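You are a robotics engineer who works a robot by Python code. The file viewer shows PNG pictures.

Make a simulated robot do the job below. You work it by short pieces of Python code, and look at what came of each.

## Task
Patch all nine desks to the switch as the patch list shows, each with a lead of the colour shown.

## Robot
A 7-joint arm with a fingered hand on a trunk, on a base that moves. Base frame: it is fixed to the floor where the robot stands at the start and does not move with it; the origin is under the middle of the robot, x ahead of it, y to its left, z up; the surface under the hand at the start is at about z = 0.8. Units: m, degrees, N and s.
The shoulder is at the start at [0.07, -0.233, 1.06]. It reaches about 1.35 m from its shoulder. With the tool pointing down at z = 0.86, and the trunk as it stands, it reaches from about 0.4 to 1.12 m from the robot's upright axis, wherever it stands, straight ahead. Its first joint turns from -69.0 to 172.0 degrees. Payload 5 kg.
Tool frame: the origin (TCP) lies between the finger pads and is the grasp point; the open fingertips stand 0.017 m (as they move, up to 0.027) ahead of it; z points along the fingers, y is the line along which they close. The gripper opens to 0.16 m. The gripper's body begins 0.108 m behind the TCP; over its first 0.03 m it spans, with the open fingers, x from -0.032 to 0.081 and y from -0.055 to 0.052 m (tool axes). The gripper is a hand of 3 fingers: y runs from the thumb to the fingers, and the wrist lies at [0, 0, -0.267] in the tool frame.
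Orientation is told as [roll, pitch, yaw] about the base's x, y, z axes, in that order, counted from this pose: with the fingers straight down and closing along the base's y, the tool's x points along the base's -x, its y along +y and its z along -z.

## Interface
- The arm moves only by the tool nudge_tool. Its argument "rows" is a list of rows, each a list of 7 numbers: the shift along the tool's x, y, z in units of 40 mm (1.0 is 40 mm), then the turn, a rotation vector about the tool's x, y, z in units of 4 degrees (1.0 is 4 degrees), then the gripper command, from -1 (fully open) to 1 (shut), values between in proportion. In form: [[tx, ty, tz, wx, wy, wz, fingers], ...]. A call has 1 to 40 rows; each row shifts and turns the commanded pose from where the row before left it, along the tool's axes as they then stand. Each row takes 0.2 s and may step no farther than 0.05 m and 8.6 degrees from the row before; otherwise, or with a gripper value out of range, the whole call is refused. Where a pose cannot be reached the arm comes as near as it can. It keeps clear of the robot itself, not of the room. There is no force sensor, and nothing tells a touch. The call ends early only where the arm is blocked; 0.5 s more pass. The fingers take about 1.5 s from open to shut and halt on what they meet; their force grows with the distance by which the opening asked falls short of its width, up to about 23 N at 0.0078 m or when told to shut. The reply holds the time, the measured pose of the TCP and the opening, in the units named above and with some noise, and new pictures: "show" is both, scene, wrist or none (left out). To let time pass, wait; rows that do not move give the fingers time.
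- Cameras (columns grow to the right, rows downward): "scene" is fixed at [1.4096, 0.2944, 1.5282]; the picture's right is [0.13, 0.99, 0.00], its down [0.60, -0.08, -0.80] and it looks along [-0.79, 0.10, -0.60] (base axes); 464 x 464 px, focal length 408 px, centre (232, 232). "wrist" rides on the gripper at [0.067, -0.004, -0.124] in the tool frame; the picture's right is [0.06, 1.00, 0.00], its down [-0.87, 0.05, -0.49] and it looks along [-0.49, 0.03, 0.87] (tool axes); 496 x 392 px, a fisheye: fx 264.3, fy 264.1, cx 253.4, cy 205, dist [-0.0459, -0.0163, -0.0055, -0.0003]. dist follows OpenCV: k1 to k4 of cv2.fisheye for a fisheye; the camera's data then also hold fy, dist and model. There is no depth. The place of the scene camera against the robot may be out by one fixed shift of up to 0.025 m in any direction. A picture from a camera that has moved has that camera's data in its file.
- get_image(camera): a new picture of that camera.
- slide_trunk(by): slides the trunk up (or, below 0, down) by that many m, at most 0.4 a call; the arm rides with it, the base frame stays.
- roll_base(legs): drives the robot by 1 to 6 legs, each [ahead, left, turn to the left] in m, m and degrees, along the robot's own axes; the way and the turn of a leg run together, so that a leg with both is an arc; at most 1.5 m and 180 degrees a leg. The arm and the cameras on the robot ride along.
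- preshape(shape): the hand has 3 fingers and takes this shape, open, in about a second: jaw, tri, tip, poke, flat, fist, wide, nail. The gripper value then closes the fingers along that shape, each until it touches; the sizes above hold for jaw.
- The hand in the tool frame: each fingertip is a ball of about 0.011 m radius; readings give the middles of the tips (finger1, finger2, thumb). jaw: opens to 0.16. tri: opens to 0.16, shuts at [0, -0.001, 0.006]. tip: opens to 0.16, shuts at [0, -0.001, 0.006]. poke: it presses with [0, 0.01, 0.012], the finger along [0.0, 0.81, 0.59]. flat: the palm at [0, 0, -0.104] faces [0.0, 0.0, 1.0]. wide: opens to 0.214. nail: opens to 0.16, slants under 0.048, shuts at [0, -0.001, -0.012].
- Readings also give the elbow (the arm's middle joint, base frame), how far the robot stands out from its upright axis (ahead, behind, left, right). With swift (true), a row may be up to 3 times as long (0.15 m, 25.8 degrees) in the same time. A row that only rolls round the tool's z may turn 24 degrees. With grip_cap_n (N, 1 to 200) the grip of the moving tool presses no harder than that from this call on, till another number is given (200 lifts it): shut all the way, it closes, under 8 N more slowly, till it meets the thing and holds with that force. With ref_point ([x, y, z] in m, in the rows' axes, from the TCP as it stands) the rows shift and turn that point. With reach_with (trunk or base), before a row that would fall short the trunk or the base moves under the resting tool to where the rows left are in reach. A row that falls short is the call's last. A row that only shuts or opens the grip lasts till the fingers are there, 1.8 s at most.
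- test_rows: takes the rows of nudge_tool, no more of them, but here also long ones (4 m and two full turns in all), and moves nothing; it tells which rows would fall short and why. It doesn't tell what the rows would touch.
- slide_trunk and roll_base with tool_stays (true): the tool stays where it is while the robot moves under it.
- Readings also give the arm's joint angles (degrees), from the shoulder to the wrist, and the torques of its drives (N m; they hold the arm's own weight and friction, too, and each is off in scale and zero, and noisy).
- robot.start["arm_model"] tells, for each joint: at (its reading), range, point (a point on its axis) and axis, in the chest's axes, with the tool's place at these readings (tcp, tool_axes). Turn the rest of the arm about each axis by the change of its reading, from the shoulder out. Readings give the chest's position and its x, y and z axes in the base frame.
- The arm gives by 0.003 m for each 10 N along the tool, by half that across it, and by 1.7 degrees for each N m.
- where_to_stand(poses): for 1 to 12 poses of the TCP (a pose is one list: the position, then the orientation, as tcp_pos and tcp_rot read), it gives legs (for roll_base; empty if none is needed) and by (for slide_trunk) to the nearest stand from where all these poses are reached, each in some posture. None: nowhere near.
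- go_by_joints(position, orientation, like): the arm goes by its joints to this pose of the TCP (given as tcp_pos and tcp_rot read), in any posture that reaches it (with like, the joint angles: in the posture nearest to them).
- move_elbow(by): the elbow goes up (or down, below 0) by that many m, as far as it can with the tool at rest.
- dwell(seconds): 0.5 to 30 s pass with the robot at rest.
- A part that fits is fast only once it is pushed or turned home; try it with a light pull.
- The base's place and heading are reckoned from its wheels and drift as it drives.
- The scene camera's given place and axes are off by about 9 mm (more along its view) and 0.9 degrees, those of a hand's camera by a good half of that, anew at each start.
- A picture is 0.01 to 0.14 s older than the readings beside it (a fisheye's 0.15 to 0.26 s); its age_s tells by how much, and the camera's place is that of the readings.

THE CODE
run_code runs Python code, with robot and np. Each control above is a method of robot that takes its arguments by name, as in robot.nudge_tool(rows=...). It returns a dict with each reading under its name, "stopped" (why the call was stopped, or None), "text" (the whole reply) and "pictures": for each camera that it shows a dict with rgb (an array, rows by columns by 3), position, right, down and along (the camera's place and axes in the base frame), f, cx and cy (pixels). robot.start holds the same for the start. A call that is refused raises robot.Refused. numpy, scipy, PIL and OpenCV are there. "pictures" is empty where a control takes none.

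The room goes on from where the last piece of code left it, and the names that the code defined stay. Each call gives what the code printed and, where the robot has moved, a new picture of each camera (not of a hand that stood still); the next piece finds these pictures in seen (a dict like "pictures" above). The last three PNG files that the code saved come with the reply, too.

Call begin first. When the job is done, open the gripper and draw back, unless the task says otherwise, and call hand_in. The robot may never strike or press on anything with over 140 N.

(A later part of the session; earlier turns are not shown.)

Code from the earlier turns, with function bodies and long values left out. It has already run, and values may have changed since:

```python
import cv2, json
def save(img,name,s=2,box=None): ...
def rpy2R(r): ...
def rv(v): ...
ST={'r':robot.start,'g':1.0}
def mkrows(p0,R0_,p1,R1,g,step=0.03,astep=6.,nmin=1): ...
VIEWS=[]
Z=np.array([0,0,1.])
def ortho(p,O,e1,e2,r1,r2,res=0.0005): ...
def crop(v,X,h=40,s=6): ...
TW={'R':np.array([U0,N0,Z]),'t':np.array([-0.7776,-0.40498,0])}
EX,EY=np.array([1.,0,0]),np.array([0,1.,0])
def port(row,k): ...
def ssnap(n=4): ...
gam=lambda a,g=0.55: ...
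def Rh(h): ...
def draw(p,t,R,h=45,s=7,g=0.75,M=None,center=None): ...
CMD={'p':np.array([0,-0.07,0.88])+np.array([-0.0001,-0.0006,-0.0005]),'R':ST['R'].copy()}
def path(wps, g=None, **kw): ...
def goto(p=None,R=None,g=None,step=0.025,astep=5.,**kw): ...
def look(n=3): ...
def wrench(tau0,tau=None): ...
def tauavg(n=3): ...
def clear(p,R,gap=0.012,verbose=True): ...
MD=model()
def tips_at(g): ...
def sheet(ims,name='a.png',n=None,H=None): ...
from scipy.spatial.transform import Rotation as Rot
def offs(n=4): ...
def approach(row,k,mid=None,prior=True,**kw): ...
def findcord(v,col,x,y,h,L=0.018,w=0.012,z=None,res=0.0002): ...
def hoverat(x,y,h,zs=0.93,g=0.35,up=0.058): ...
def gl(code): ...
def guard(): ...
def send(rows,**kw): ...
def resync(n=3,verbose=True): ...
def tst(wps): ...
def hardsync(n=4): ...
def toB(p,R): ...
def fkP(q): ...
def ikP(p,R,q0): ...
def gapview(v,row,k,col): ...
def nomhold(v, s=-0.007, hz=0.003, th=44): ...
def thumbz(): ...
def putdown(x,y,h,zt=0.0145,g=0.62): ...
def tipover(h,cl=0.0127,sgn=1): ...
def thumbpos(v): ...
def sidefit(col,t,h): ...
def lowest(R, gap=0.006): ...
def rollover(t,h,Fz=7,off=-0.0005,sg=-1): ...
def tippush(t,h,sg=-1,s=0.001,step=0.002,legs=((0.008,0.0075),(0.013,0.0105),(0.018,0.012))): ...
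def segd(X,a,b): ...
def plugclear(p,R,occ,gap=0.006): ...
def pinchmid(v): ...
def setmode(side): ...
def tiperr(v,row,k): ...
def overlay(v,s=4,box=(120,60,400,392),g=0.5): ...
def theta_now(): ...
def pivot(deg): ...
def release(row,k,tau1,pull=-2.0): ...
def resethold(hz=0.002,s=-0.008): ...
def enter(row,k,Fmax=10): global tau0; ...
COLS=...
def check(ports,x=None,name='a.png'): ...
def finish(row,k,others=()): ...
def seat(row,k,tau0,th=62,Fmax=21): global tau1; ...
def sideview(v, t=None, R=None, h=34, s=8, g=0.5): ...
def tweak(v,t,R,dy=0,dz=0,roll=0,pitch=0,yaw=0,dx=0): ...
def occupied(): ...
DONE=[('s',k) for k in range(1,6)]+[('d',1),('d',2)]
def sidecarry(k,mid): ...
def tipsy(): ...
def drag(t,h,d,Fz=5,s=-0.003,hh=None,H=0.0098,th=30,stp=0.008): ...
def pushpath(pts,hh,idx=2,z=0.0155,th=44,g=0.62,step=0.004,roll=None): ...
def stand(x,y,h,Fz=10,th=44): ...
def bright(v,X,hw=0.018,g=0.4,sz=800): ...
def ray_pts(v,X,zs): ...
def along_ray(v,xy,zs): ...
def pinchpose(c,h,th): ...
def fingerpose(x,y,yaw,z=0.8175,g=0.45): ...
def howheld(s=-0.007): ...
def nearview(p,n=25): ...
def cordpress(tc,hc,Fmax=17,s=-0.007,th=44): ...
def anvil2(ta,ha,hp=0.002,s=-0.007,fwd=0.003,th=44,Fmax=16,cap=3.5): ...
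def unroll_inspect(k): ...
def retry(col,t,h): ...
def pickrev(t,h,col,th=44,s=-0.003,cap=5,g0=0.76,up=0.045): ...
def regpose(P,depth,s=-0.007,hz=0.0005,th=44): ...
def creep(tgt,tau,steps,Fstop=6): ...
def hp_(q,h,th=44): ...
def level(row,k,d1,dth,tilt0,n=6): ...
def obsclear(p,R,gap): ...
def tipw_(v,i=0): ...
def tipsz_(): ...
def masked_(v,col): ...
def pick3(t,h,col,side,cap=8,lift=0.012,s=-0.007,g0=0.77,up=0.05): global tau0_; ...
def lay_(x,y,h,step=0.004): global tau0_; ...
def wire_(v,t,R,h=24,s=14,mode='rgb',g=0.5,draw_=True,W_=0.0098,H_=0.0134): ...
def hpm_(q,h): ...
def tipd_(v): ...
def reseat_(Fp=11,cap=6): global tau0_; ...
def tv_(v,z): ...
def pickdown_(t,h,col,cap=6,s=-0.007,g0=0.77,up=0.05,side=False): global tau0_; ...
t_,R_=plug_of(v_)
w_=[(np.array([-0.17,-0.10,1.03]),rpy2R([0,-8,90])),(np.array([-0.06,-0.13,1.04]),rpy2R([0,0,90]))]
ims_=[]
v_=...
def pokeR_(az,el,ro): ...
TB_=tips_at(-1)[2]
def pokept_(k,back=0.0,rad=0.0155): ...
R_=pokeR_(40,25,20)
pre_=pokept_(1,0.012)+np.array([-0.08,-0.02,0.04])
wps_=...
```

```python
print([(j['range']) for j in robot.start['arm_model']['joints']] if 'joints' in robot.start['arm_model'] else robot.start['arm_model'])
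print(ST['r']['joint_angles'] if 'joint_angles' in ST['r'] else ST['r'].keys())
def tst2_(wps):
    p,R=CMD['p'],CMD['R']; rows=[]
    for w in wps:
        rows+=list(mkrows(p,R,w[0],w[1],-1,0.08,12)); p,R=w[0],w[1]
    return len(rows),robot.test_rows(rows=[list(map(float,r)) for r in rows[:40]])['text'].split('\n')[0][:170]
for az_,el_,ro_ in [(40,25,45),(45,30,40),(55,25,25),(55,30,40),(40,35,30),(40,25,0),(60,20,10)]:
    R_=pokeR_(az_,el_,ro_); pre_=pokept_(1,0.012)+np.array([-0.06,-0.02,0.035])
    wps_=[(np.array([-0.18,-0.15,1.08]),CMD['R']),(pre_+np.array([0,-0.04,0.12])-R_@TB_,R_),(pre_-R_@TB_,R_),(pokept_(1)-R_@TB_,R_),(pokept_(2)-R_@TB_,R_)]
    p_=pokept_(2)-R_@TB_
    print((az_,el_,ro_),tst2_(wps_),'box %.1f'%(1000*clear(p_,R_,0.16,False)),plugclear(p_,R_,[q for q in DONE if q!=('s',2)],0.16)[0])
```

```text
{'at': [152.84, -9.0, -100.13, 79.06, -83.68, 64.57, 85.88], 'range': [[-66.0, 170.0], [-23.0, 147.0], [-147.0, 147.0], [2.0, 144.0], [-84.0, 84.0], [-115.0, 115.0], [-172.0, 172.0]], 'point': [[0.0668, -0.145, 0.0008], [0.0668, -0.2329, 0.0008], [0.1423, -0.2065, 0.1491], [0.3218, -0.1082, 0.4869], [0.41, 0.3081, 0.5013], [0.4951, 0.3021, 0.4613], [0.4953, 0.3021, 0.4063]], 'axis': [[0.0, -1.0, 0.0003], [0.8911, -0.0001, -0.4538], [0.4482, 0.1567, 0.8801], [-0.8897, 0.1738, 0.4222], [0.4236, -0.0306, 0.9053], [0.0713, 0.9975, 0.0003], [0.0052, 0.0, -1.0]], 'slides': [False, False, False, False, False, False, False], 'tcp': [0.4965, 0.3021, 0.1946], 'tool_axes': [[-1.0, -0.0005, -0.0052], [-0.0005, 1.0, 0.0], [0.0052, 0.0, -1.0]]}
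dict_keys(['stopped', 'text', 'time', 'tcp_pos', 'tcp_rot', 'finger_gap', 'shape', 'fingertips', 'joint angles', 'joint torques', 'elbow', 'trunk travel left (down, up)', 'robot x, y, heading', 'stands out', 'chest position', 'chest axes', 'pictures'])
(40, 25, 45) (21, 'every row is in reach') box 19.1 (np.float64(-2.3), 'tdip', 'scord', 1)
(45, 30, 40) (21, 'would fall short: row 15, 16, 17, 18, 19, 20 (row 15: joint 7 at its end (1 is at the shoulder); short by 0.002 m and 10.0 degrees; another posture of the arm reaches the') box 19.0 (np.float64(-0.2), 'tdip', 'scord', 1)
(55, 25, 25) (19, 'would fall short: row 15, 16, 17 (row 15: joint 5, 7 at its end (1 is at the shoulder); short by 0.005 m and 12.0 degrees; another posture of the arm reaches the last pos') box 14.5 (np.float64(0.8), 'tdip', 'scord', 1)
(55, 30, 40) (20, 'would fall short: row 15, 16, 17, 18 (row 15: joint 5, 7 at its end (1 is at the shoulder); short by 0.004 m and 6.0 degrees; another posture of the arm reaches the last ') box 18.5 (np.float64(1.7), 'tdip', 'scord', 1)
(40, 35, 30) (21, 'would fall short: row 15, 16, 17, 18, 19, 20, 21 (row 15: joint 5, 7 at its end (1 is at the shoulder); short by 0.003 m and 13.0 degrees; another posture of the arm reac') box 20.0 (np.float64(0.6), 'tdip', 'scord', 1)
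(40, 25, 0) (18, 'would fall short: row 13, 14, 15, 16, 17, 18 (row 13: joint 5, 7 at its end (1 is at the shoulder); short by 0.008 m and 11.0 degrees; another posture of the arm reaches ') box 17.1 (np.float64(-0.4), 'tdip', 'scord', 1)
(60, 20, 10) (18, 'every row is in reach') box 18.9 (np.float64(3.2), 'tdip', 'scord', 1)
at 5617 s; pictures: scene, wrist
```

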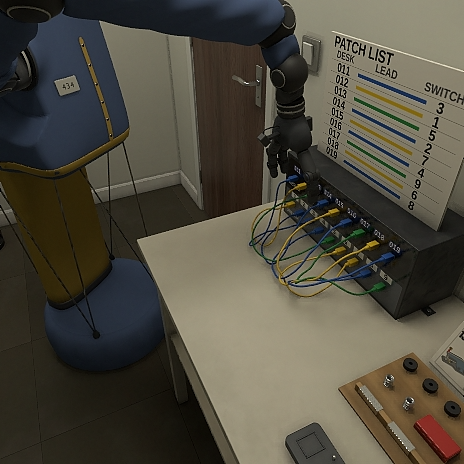

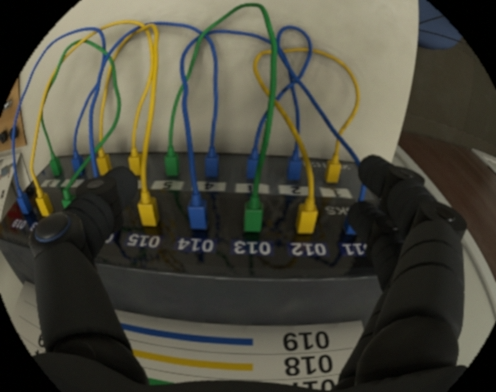

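```python
q0_=ST['r']['joint angles']; print(q0_)
for az_,el_,ro_ in [(60,20,10),(62,18,15),(65,18,15),(65,15,10),(60,15,15)]:
    R_=pokeR_(az_,el_,ro_); pre_=pokept_(1,0.012)+np.array([-0.06,-0.02,0.035])
    wps_=[(np.array([-0.18,-0.15,1.08]),CMD['R']),(pre_+np.array([0,-0.04,0.12])-R_@TB_,R_),(pre_-R_@TB_,R_),(pokept_(1)-R_@TB_,R_),(pokept_(2)-R_@TB_,R_)]
    print((az_,el_,ro_),tst2_(wps_))
R_=pokeR_(62,18,15); pre_=pokept_(1,0.012)+np.array([-0.06,-0.02,0.035])
wps_=[(np.array([-0.18,-0.15,1.08]),CMD['R']),(pre_+np.array([0,-0.04,0.12])-R_@TB_,R_),(pre_-R_@TB_,R_),(pokept_(1)-R_@TB_,R_),(pokept_(2)-R_@TB_,R_)]
# lowest hand point and box clearance along the way in
p_,Rr_=CMD['p'],CMD['R']
for w in wps_[:3]:
    for f_ in (0.33,0.66,1):
        pp_=p_+(w[0]-p_)*f_; RR_=rv(Rot.from_matrix(w[1]@Rr_.T).as_rotvec()*f_)@Rr_
        print(np.round(pp_+RR_@TB_,3),'box %.0f'%(1000*clear(pp_,RR_,0.16,False)),plugclear(pp_,RR_,DONE,0.16)[0])
    p_,Rr_=w
```

```text
[117.9, 22.3, -117.6, 94.4, -63.5, 21.4, 20.4]
(60, 20, 10) (18, 'every row is in reach')
(62, 18, 15) (18, 'every row is in reach')
(65, 18, 15) (18, 'every row is in reach')
(65, 15, 10) (18, 'every row is in reach')
(60, 15, 15) (18, 'every row is in reach')
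[-0.024 -0.099  1.021] box 76 (np.float64(74.6), 'nail', 'dcord', 1)
[-0.056 -0.124  1.048] box 108 (np.float64(108.1), 'tnail', 'dcord', 4)
[-0.088 -0.149  1.075] box 146 (np.float64(144.6), 'tnail', 'dcord', 3)
[-0.125 -0.174  1.046] box 137 (np.float64(139.7), 'tnail', 'dcord', 2)
[-0.191 -0.161  1.022] box 150 (np.float64(113.6), 'tnail', 'dcord', 1)
[-0.257 -0.105  1.023] box 94 (np.float64(101.5), 'tnail', 'dcord', 1)
[-0.257 -0.092  0.983] box 79 (np.float64(72.6), 'tnail', 'dcord', 1)
[-0.257 -0.079  0.944] box 66 (np.float64(59.7), 'tball', 'dcord', 1)
[-0.257 -0.065  0.903] box 53 (np.float64(65.4), 'tball', 'dcord', 1)
at 5617 s; pictures: scene, wrist
```

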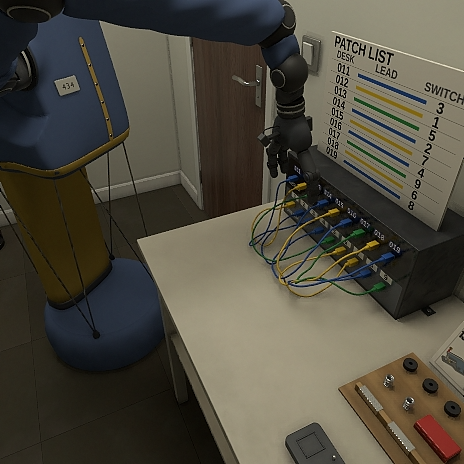

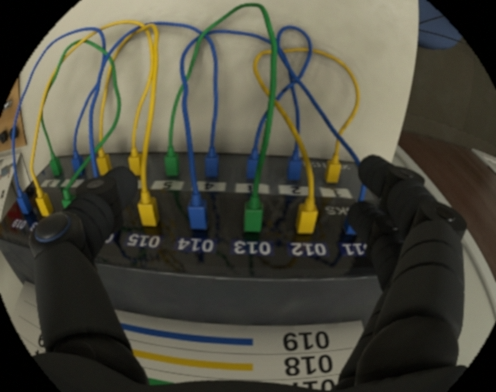

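```python
path([(wps_[0][0],wps_[0][1],0.015,3),(wps_[1][0],wps_[1][1],0.012,3)],g=-1)
print(ST['r']['joint angles'])
goto(*wps_[2],step=0.01); resync(3)
v_=look(8); p_=ssnap(4); print(ST['r']['joint angles'],v_['nf'],v_['tips'])
sheet([gam(v_['rgb']),gam(crop(p_,np.array([-0.19,-0.08,0.92]),60,5))],H=760)
```

```text
[108.8, 35.5, -103.5, 139.9, -53.5, -62.2, 170.7]
resync [0.3 3.6 1.3] [ 0.45  0.01 -0.08]
[92.7, 36.2, -113.1, 133.2, 1.4, -70.2, 115.6] 5 [[ 0.0147  0.0903  0.007 ]
 [-0.0152  0.0909  0.0059]
 [-0.0004 -0.0925  0.0052]]
at 5635 s; pictures: scene, wrist, a.png
```

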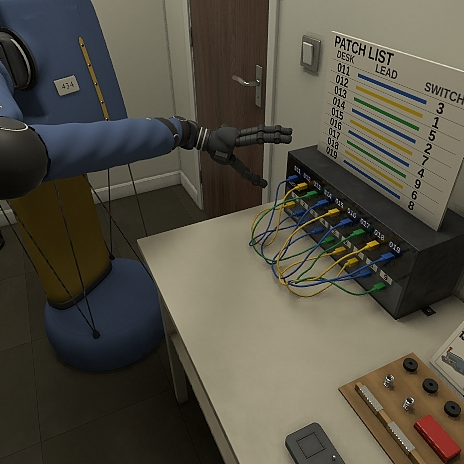

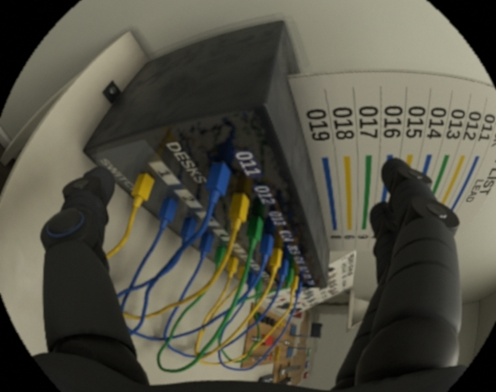

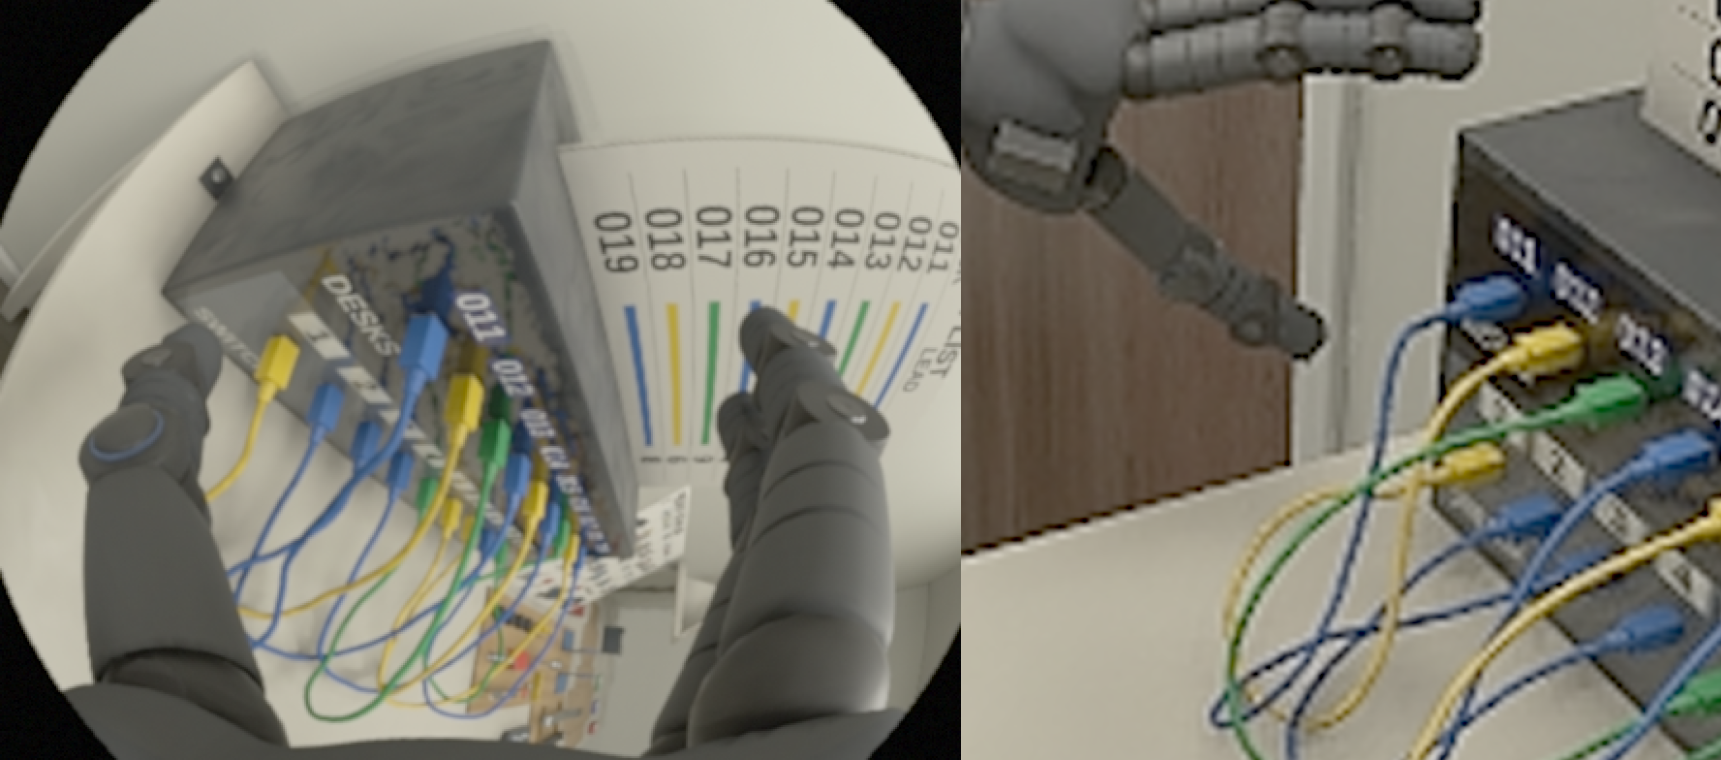

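```python
def thumbto_(q,n=3,step=0.004):
    for i in range(n):
        v=look(3); e=q-tipw_(v,2)
        if np.linalg.norm(e)<0.0008: break
        goto(CMD['p']+e*(1 if i==0 else 0.7),step=step)
    v=look(6); print('thumb err',np.round((tipw_(v,2)-q)*1000,1),'nf',v['nf']); return v
def pokeview_(v,k):
    t=port('s',k)-EY*0.01175
    return [gam(crop(v,t-EY*0.012,34,9)),draw(v,t,Rh(90),34,9,0.55,M=MD)]
v_=thumbto_(pokept_(1,0.010)+np.array([-0.012,0,0.012]),n=1,step=0.008)
v_=thumbto_(pokept_(1,0.007))
p_=ssnap(4)
sheet(pokeview_(v_,1)+[gam(crop(p_,port('s',1)-EY*0.03,30,10))],H=600)
```

```text
thumb err [ 0.3 -1.5 -1.5] nf 6
thumb err [-0.1  0.3  0.3] nf 6
at 5642 s; pictures: scene, wrist, a.png
```

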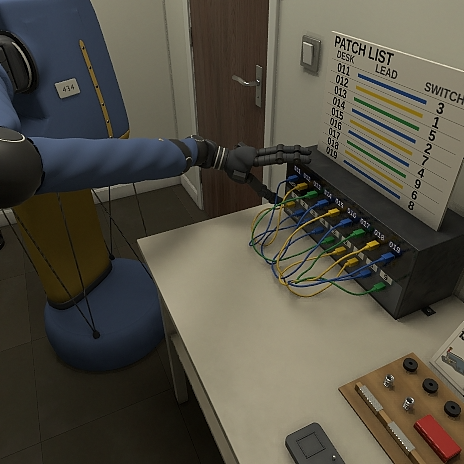

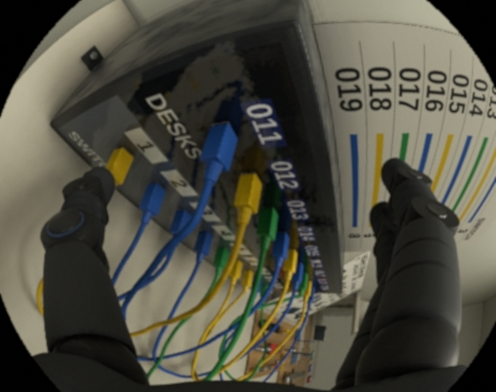

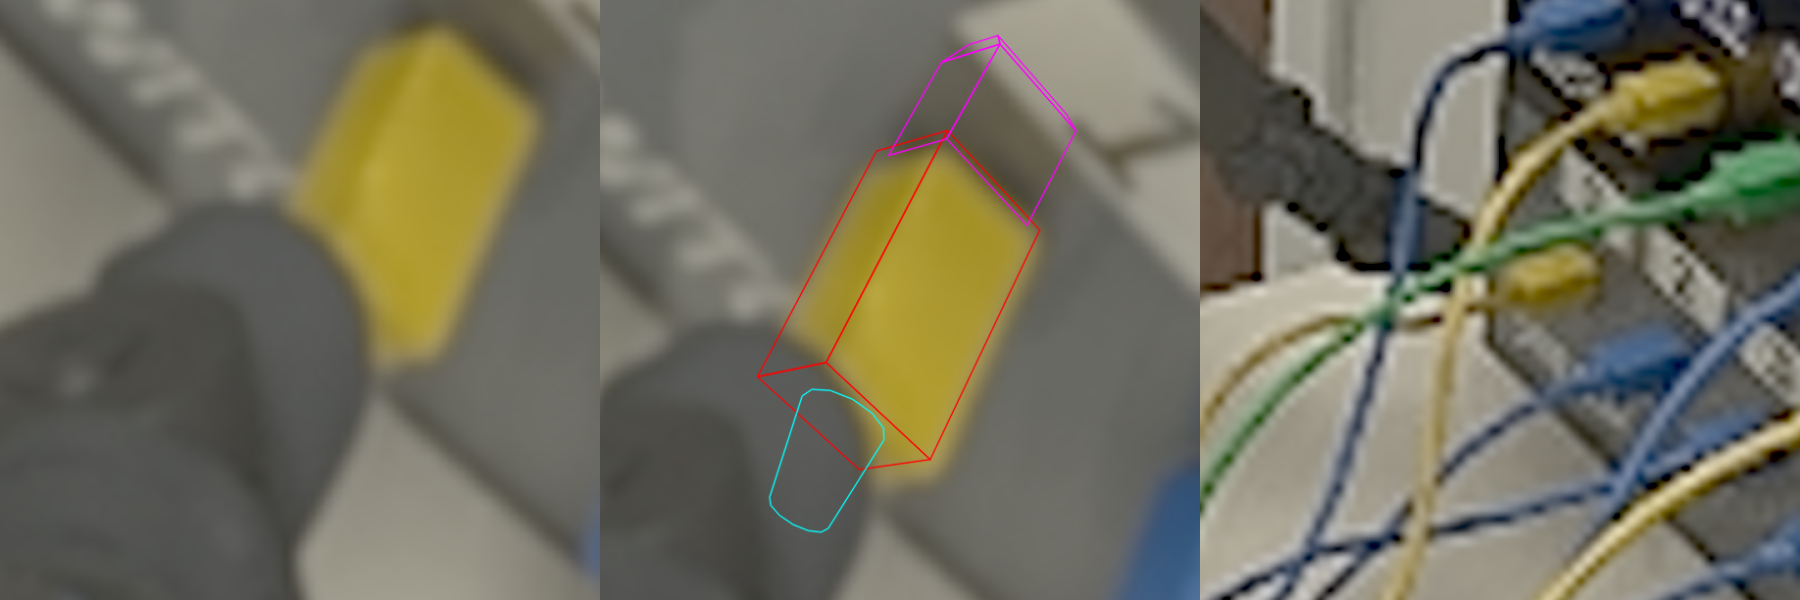

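```python
def edgeimg_(v,k,txt=''):
    im=ortho(v,port('s',k)+Z*0.0049,EX,EY,(-0.013,0.013),(-0.03,0.008),0.00007)
    im=np.ascontiguousarray(gam(im,0.55).astype(np.uint8)); W=im.shape[1]
    for y_ in (0,-0.0235):
        yy=int((0.008-y_)/0.00007); cv2.line(im,(0,yy),(70,yy),(255,0,0),1); cv2.line(im,(W-70,yy),(W,yy),(255,0,0),1)
    cv2.putText(im,'s%d %s'%(k,txt),(5,25),cv2.FONT_HERSHEY_SIMPLEX,0.8,(255,255,255),2); return im
def poke_(k,Fmax=16):
    tau=tauavg(3); v=look(12); ims=[edgeimg_(v,k,'before')]; log=[]; q=pokept_(k)
    for i in range(24):
        v=look(2); e=tipw_(v,2)-q; F=wrench(tau); log.append('(%.1f %.1f %.1f|%.0f %.0f %.0f)'%(*(e*1000),*F))
        if F[1]>Fmax or np.linalg.norm(F)>24 or e[1]>0.006: break
        c=np.clip(0.35*e*[1,0,1],-0.0006,0.0006)
        goto(CMD['p']+EY*0.0012-c,step=0.0007)
    print(' '.join(log)); v=look(12); ims.append(edgeimg_(v,k,'pressed'))
    return ims,tau
ims_,tauP_=poke_(1)
sheet(ims_,H=540)
```

```text
(-0.1 -6.7 0.3|-0 -1 0) (-0.2 -5.8 -1.6|-0 -1 0) (-0.4 -4.7 0.2|-0 -0 0) (-0.6 -3.1 0.4|0 -0 0) (-0.6 -2.3 -0.3|0 0 0) (-0.3 -0.5 0.8|0 0 0) (-0.3 0.2 1.1|0 0 0) (-0.6 0.7 0.3|1 1 -1) (-1.4 1.3 0.1|1 1 1) (0.1 2.3 0.9|2 1 -0) (0.0 2.8 0.3|3 3 -1) (0.0 5.0 1.2|3 2 -1) (-0.1 4.8 0.3|3 1 -0) (0.0 7.9 0.3|3 2 -0)
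at 5661 s; pictures: scene, wrist, a.png
```

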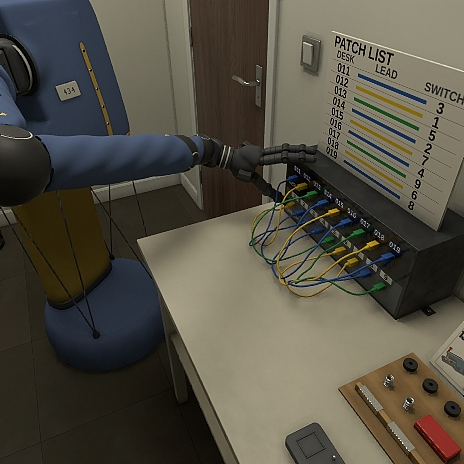

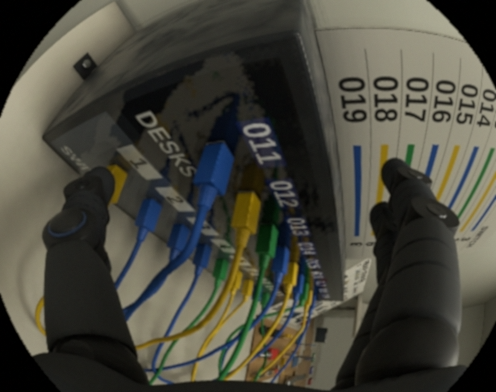

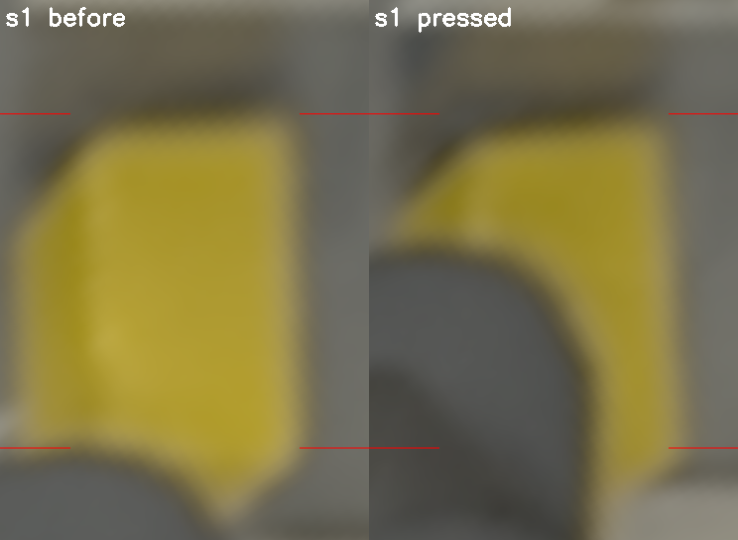

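```python
def pokept_(k,back=0.0,rad=0.0126):
    u=np.array([-6.7,0,4.9]); u/=np.linalg.norm(u)
    return port('s',k)+u*rad-EY*(0.0235+0.0095+back)
goto(CMD['p']-EY*0.014,step=0.003)
v_=thumbto_(pokept_(1,0.005),step=0.002)
ims_,tauP_=poke_(1)
sheet(ims_,H=540)
```

```text
thumb err [-0.3  0.4 -0.4] nf 6
(-0.3 -4.6 -0.4|0 1 -0) (-0.3 -4.6 -0.4|-0 -1 0) (-1.0 -2.6 -0.4|-0 -0 0) (-0.2 -1.8 -0.0|0 0 0) (-0.2 -1.2 -0.7|1 2 -1) (-0.9 -1.1 -0.6|2 3 -1) (-1.6 -1.5 -1.7|1 3 0) (-0.8 0.7 1.0|2 6 -0) (-0.4 0.5 0.3|3 5 -0) (-1.1 0.5 -0.6|3 7 -0) (-0.0 1.1 -0.0|5 8 -0) (-0.1 0.8 0.3|6 10 -1) (-0.2 1.3 -0.3|6 10 -0) (-2.3 6.8 0.1|7 4 -0)
at 5684 s; pictures: scene, wrist, a.png
```

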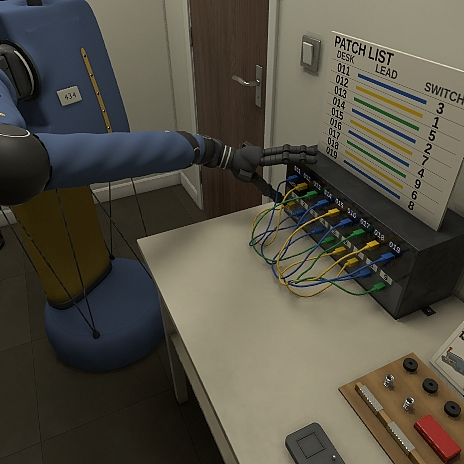

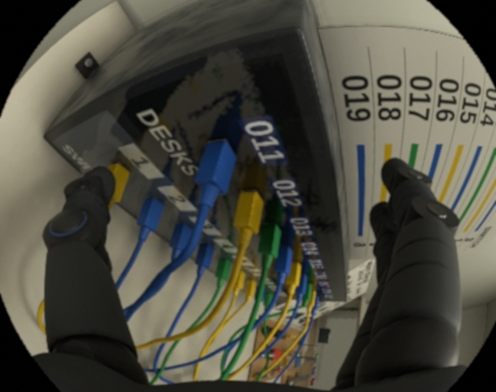

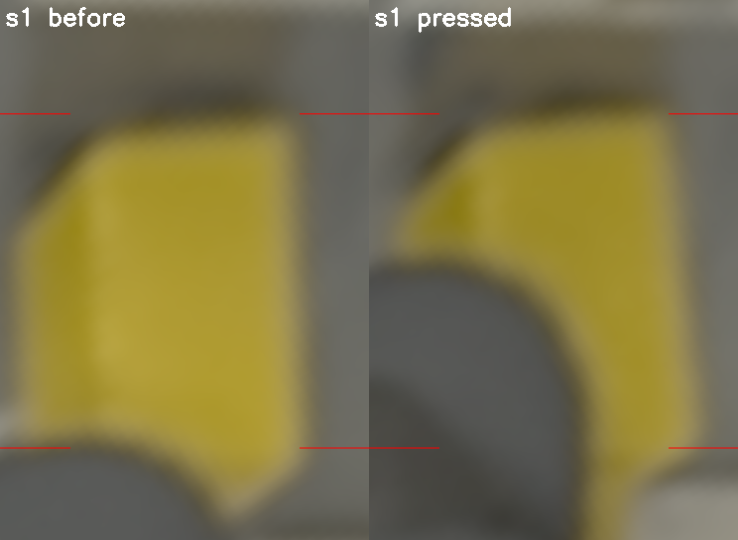

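```python
goto(CMD['p']-EX*0.004,step=0.002)
goto(CMD['p']-EY*0.022,step=0.003)
v_=thumbto_(pokept_(1,0.005),step=0.002)
v_=look(14); ims2_=[edgeimg_(v_,1,'after'),edgeimg_(v_,2,'now'),edgeimg_(v_,3,'now')]
sheet([ims_[0]]+ims2_,H=540)
for k_ in (1,2,3,4): gapview(v_,'s',k_,COLS[('s',k_)])
```

```text
thumb err [ 0.3 -0.1 -0.5] nf 6
s 1 gap 1.0 rms 0.15; s 2 gap 1.7 rms 0.24; s 3 gap 0.9 rms 0.37; s 4 gap 0.6 rms 0.25;
at 5690 s; pictures: scene, wrist, a.png
```

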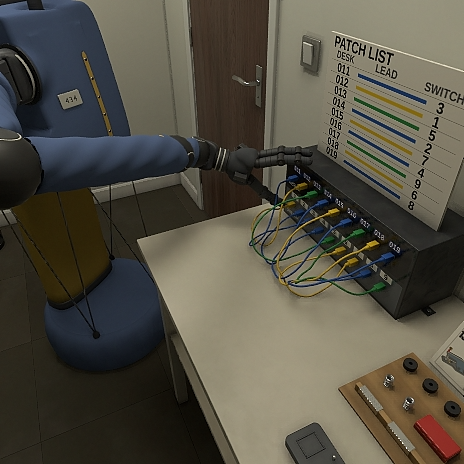

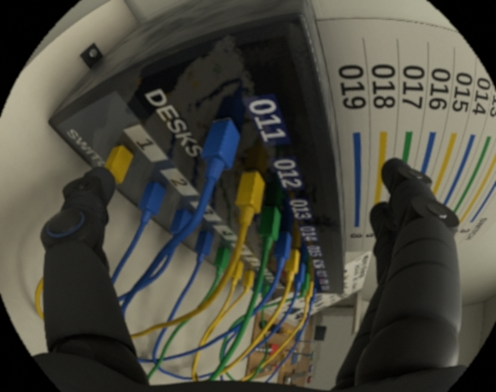

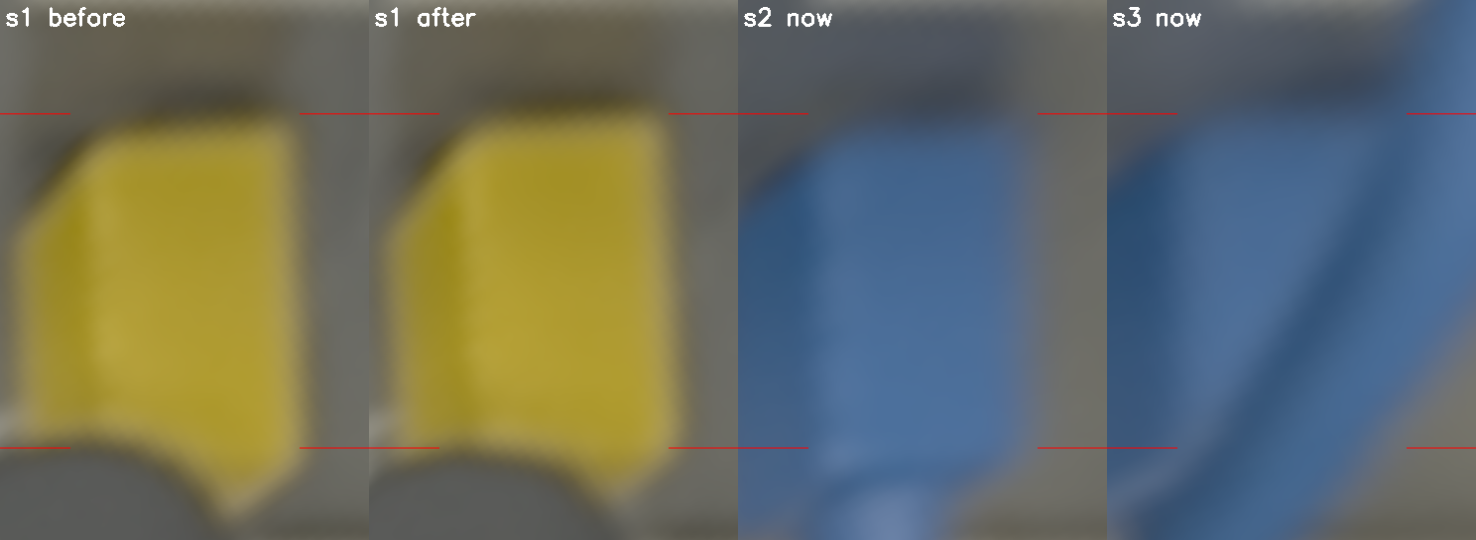

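```python
def poke2_(k,Fmax=13.5):
    tau=tauavg(3); v=look(12); ims=[edgeimg_(v,k,'before')]; log=[]; q=pokept_(k)
    for i in range(22):
        v=look(2); e=tipw_(v,2)-q; F=wrench(tau); log.append('(%.1f %.1f %.1f|%.0f %.0f %.0f)'%(*(e*1000),*F))
        if F[1]>Fmax or np.linalg.norm(F)>22 or e[1]>0.0045: break
        if F[1]<1.5: d=EY*0.0012-np.clip(0.35*(e-[0.001,0,0])*[1,0,1],-0.0006,0.0006)
        else: d=np.array([0.0009,0.0011,-0.0001])
        goto(CMD['p']+d,step=0.0008)
    print(' '.join(log)); v=look(12); ims.append(edgeimg_(v,k,'pressed'))
    return ims,tau
pS_=CMD['p'].copy()
ims_,tauP_=poke2_(1)
goto(pS_,step=0.002)
v_=look(14); ims_.append(edgeimg_(v_,1,'after'))
sheet(ims_,H=540)
for k_ in (1,2,3,4): gapview(v_,'s',k_,COLS[('s',k_)])
```

```text
(0.3 -5.1 -0.5|-0 0 0) (0.4 -3.7 -0.6|0 -1 -0) (1.2 -3.0 0.4|-0 -1 1) (1.6 -1.5 -0.2|1 2 -0) (2.0 -1.1 -0.6|2 2 -0) (2.1 -1.8 -1.7|3 4 -0) (2.8 -1.4 0.6|3 3 1) (2.7 -1.7 0.3|4 6 -1) (3.2 -1.7 0.1|5 6 -1) (4.5 -1.4 -0.6|6 6 -1) (4.6 -2.0 -1.0|7 7 -2) (4.2 -0.8 -2.2|6 8 -0) (4.0 -1.1 -2.2|9 10 -1) (5.3 -0.3 -1.8|8 13 0) (1.9 -0.3 1.8|7 20 5)
s 1 gap 2.0 rms 0.15; s 2 gap 1.7 rms 0.24; s 3 gap 1.0 rms 0.38; s 4 gap 0.6 rms 0.26;
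at 5713 s; pictures: scene, wrist, a.png
```

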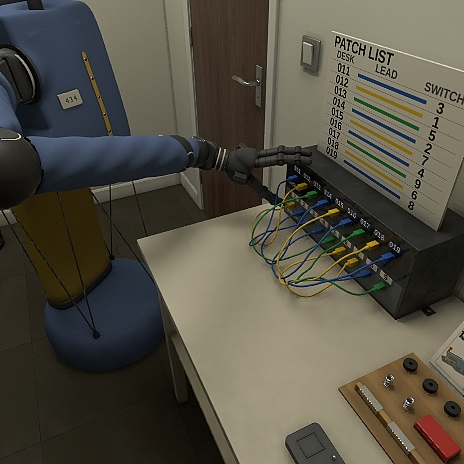

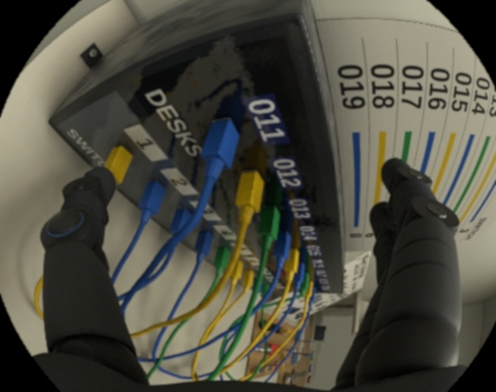

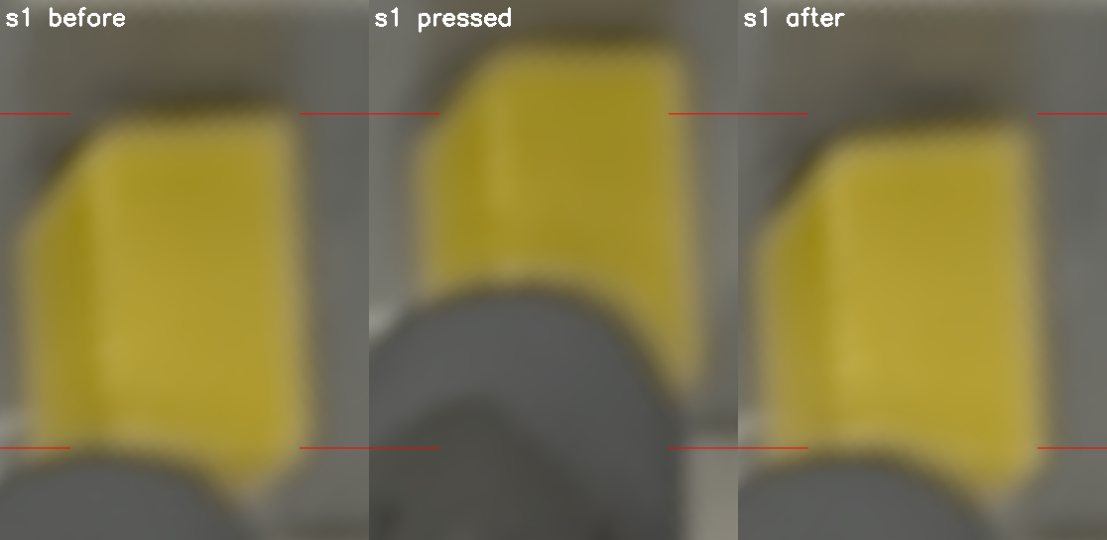

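```python
print(ST['r']['joint angles'],ST['r']['chest position'])
for w in VIEWS[-8:]: print(w['nf'],np.round(w['position'],4),np.round(tipw_(w,2),4),np.round(tipw_(w,1),4))
vP_=VIEWS[-2]
goto(CMD['p']+np.array([-0.008,-0.014,0.004]),step=0.004)
v_=look(16); print('nf',v_['nf'])
for k_ in (1,2,3,4): gapview(v_,'s',k_,COLS[('s',k_)])
t_=port('s',1)-EY*0.01175
sheet([gam(vP_['rgb']),gam(crop(v_,t_,30,10)),draw(v_,t_,Rh(90),30,10,0.55,M=MD)],H=600)
```

```text
[96.0, 37.4, -114.6, 127.1, -1.5, -61.9, 119.8] [0.0503, -0.14, 1.1864]
Traceback (most recent call last):
  File "code392", line 2, in <module>
    for w in VIEWS[-8:]: print(w['nf'],np.round(w['position'],4),np.round(tipw_(w,2),4),np.round(tipw_(w,1),4))
                               ~^^^^^^
KeyError: 'nf'
at 5713 s; pictures: none, as the robot has not moved
```

```python
for w in VIEWS[-8:]: print(w.get('nf'),np.round(w['position'],4))
vP_=VIEWS[-2]
goto(CMD['p']+np.array([-0.008,-0.014,0.004]),step=0.004)
v_=look(16); print('nf',v_['nf'])
for k_ in (1,2,3,4): gapview(v_,'s',k_,COLS[('s',k_)])
t_=port('s',1)-EY*0.01175
sheet([gam(vP_['rgb']),gam(crop(v_,t_,30,10)),draw(v_,t_,Rh(90),30,10,0.55,M=MD)],H=600)
```

```text
None [-0.2631 -0.094   1.0086]
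None [-0.2633 -0.0947  1.0087]
None [-0.2632 -0.0923  1.009 ]
None [-0.2611 -0.0929  1.0097]
None [-0.2611 -0.093   1.0115]
None [-0.2596 -0.0913  1.0153]
None [-0.2598 -0.0896  1.0193]
None [-0.27   -0.1011  1.007 ]
nf 6
s 1 gap 2.2 rms 0.17; s 2 gap 1.6 rms 0.23; s 3 gap 0.9 rms 0.40; s 4 gap 0.6 rms 0.24;
at 5715 s; pictures: scene, wrist, a.png
```

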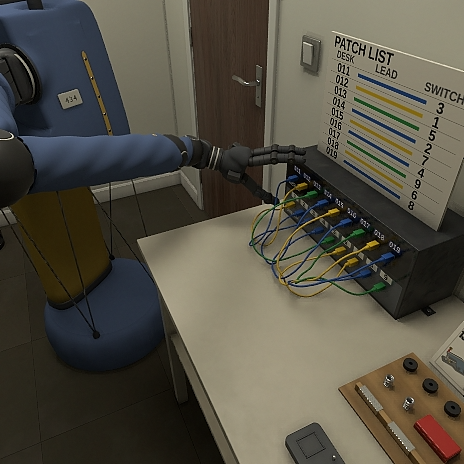

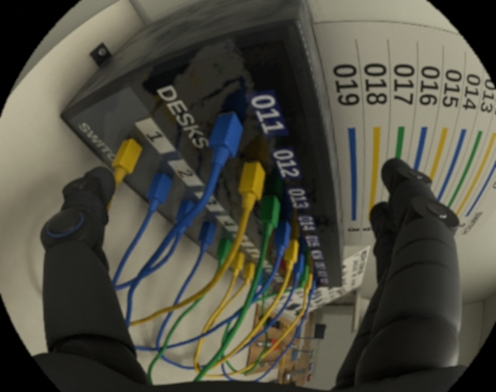

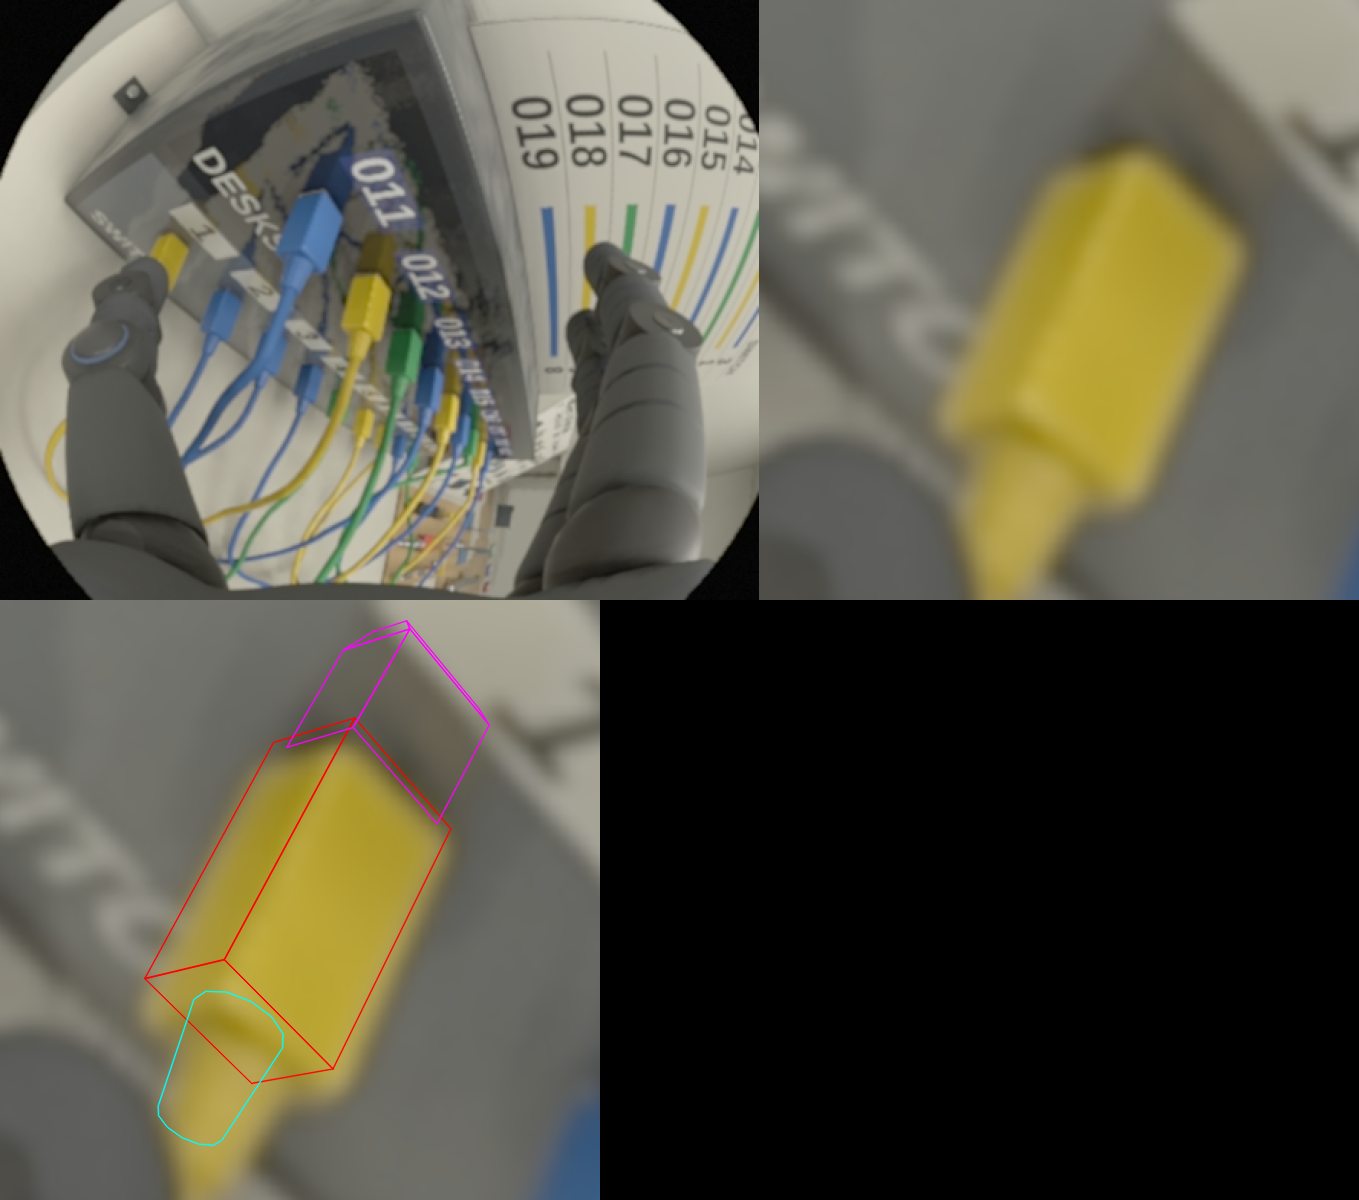

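```python
def poke3_(k,Fmax=10.5,ex=0.0008):
    tau=tauavg(3); v=look(10); ims=[edgeimg_(v,k,'before')]; log=[]; q=pokept_(k)
    for i in range(20):
        v=look(3); e=tipw_(v,2)-q; F=wrench(tau,tauavg(2)); log.append('(%.1f %.1f %.1f|%.0f %.0f %.0f)'%(*(e*1000),*F))
        if F[1]>Fmax or np.linalg.norm(F)>16 or e[1]>0.004: break
        d=EY*0.0011-np.clip(0.35*(e-[ex,0,0])*[1,0,1],-0.0005,0.0005)
        if F[1]>2: d[0]+=0.0003
        goto(CMD['p']+d,step=0.0007)
    print(' '.join(log)); v=look(12); ims.append(edgeimg_(v,k,'pressed')); print('nf',v['nf'])
    return ims,tau
def unpoke_(k,tau):
    log=[]; q=pokept_(k)
    for i in range(14):
        F=wrench(tau,tauavg(2)); v=look(2); e=tipw_(v,2)-q; log.append('(%.1f %.1f %.1f|%.0f %.0f %.0f)'%(*(e*1000),*F))
        if np.linalg.norm(F)<2.2: break
        d=-F*np.array([1.6,1,1.6]); goto(CMD['p']+0.0013*d/np.linalg.norm(d),step=0.0007)
    print(' '.join(log))
    goto(CMD['p']+np.array([-0.004,-0.002,0.003]),step=0.001); goto(CMD['p']+np.array([-0.003,-0.012,0.002]),step=0.003)
    v=look(16)
    for j in (1,2,3,4): gapview(v,'s',j,COLS[('s',j)])
    return edgeimg_(v,k,'after')
resync(2)
v_=thumbto_(pokept_(1,0.006),step=0.002)
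ims_,tauP_=poke3_(1)
ims_.append(unpoke_(1,tauP_))
sheet(ims_,H=540)
```

```text
resync [ 1.8 -3.1 -2.3] [-0. -0.  0.]
thumb err [ 0.3 -0.3  0.3] nf 6
(0.2 -6.3 0.2|-0 -0 0) (0.8 -4.5 0.4|-0 -1 0) (0.4 -3.8 -0.0|-0 -0 0) (-0.5 -2.7 0.2|0 -0 0) (1.4 -2.5 0.3|1 0 -1) (1.3 -1.4 0.0|2 2 -0) (1.1 -1.5 -0.6|2 4 -1) (0.5 -2.2 -0.4|2 4 -0) (1.2 -0.0 -0.4|2 4 -0) (1.4 -0.5 -0.6|3 6 0) (1.6 -0.6 -0.1|4 7 0) (1.5 -0.7 -0.6|4 7 0) (0.7 -0.7 0.4|4 7 0) (0.8 -0.3 0.2|5 9 -1) (0.9 0.0 -0.1|5 11 0)
nf 5
(0.9 0.3 0.1|5 10 0) (-0.4 0.4 -1.0|6 10 -1) (-1.0 0.7 -0.6|4 8 0) (-0.9 0.9 -0.4|5 8 -1) (-1.5 0.8 -0.4|4 7 0) (-1.6 1.3 0.6|3 5 1) (-3.0 1.3 -0.6|2 4 0) (-2.8 3.8 1.8|2 1 -0) (-4.2 2.6 1.8|1 1 -1)
s 1 gap 1.1 rms 0.17; s 2 gap 1.7 rms 0.24; s 3 gap 1.0 rms 0.34; s 4 gap 0.8 rms 0.25;
at 5779 s; pictures: scene, wrist, a.png
```

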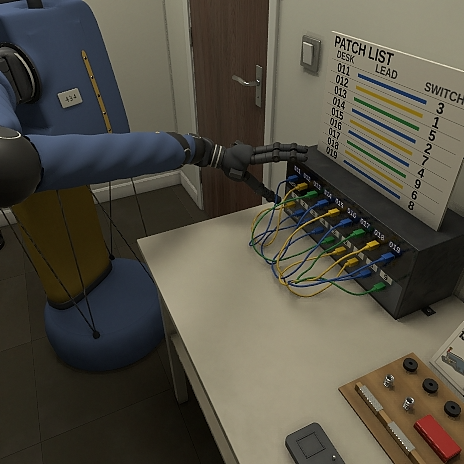

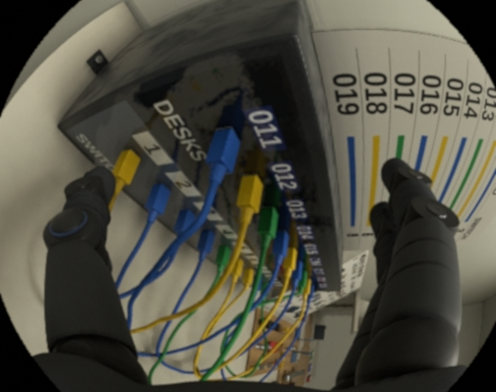

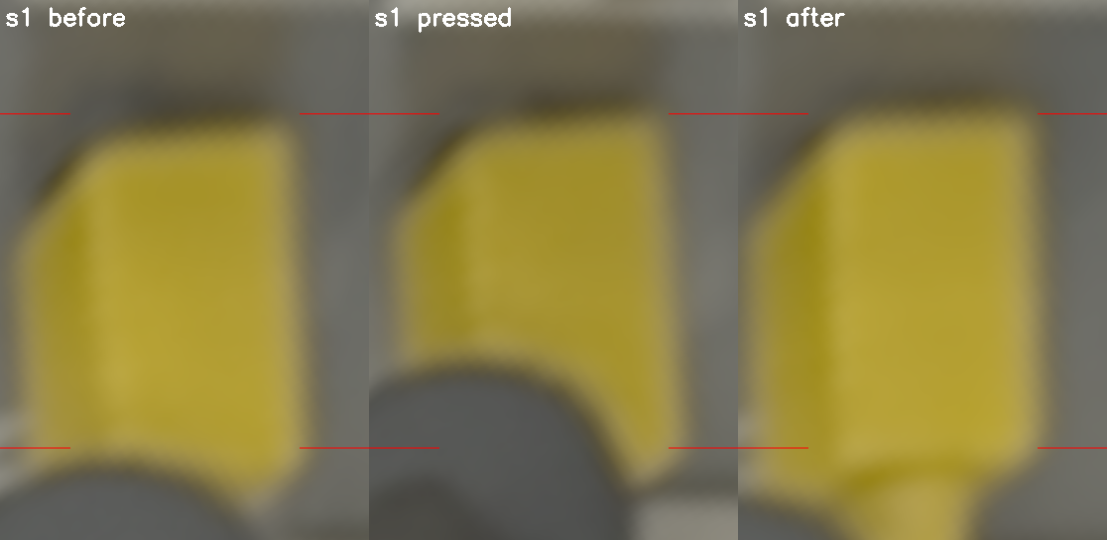

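```python
R_=CMD['R'].copy(); off_=CMD['p']+R_@TB_-tipw_(look(3),2)
qa_=pokept_(1,0.008)+np.array([-0.008,0,0.014]); qb_=pokept_(2,0.008)+np.array([-0.02,0,0.014]); qc_=pokept_(2,0.007)+np.array([0,0,0.007])
tst([(q+off_-R_@TB_,R_) for q in (qa_,qb_,qc_,pokept_(2,-0.006))])
path([(q+off_-R_@TB_,R_,0.004,2) for q in (qa_,qb_)])
v_=look(4); ims_=[gam(v_['rgb'])]; print(np.round((tipw_(v_,2)-qb_)*1000,1),v_['nf'])
goto(qc_+off_-R_@TB_,step=0.003)
v_=look(6); print(np.round((tipw_(v_,2)-qc_)*1000,1),v_['nf']); p_=ssnap(6)
sheet(ims_+[gam(v_['rgb']),gam(crop(p_,port('s',2)-EY*0.05+Z*0.02,40,8))],H=560)
```

```text
4 every row is in reach
fingertips at the last pose, as now bent (base frame): [[0.511, 0.611, 1.04], [0.539, 0.603, 1.033], [0.47, 0.56, 0.868]]
[-0.2  0.6  0.5] 6
[1.6 0.1 0.5] 5
at 5785 s; pictures: scene, wrist, a.png
```

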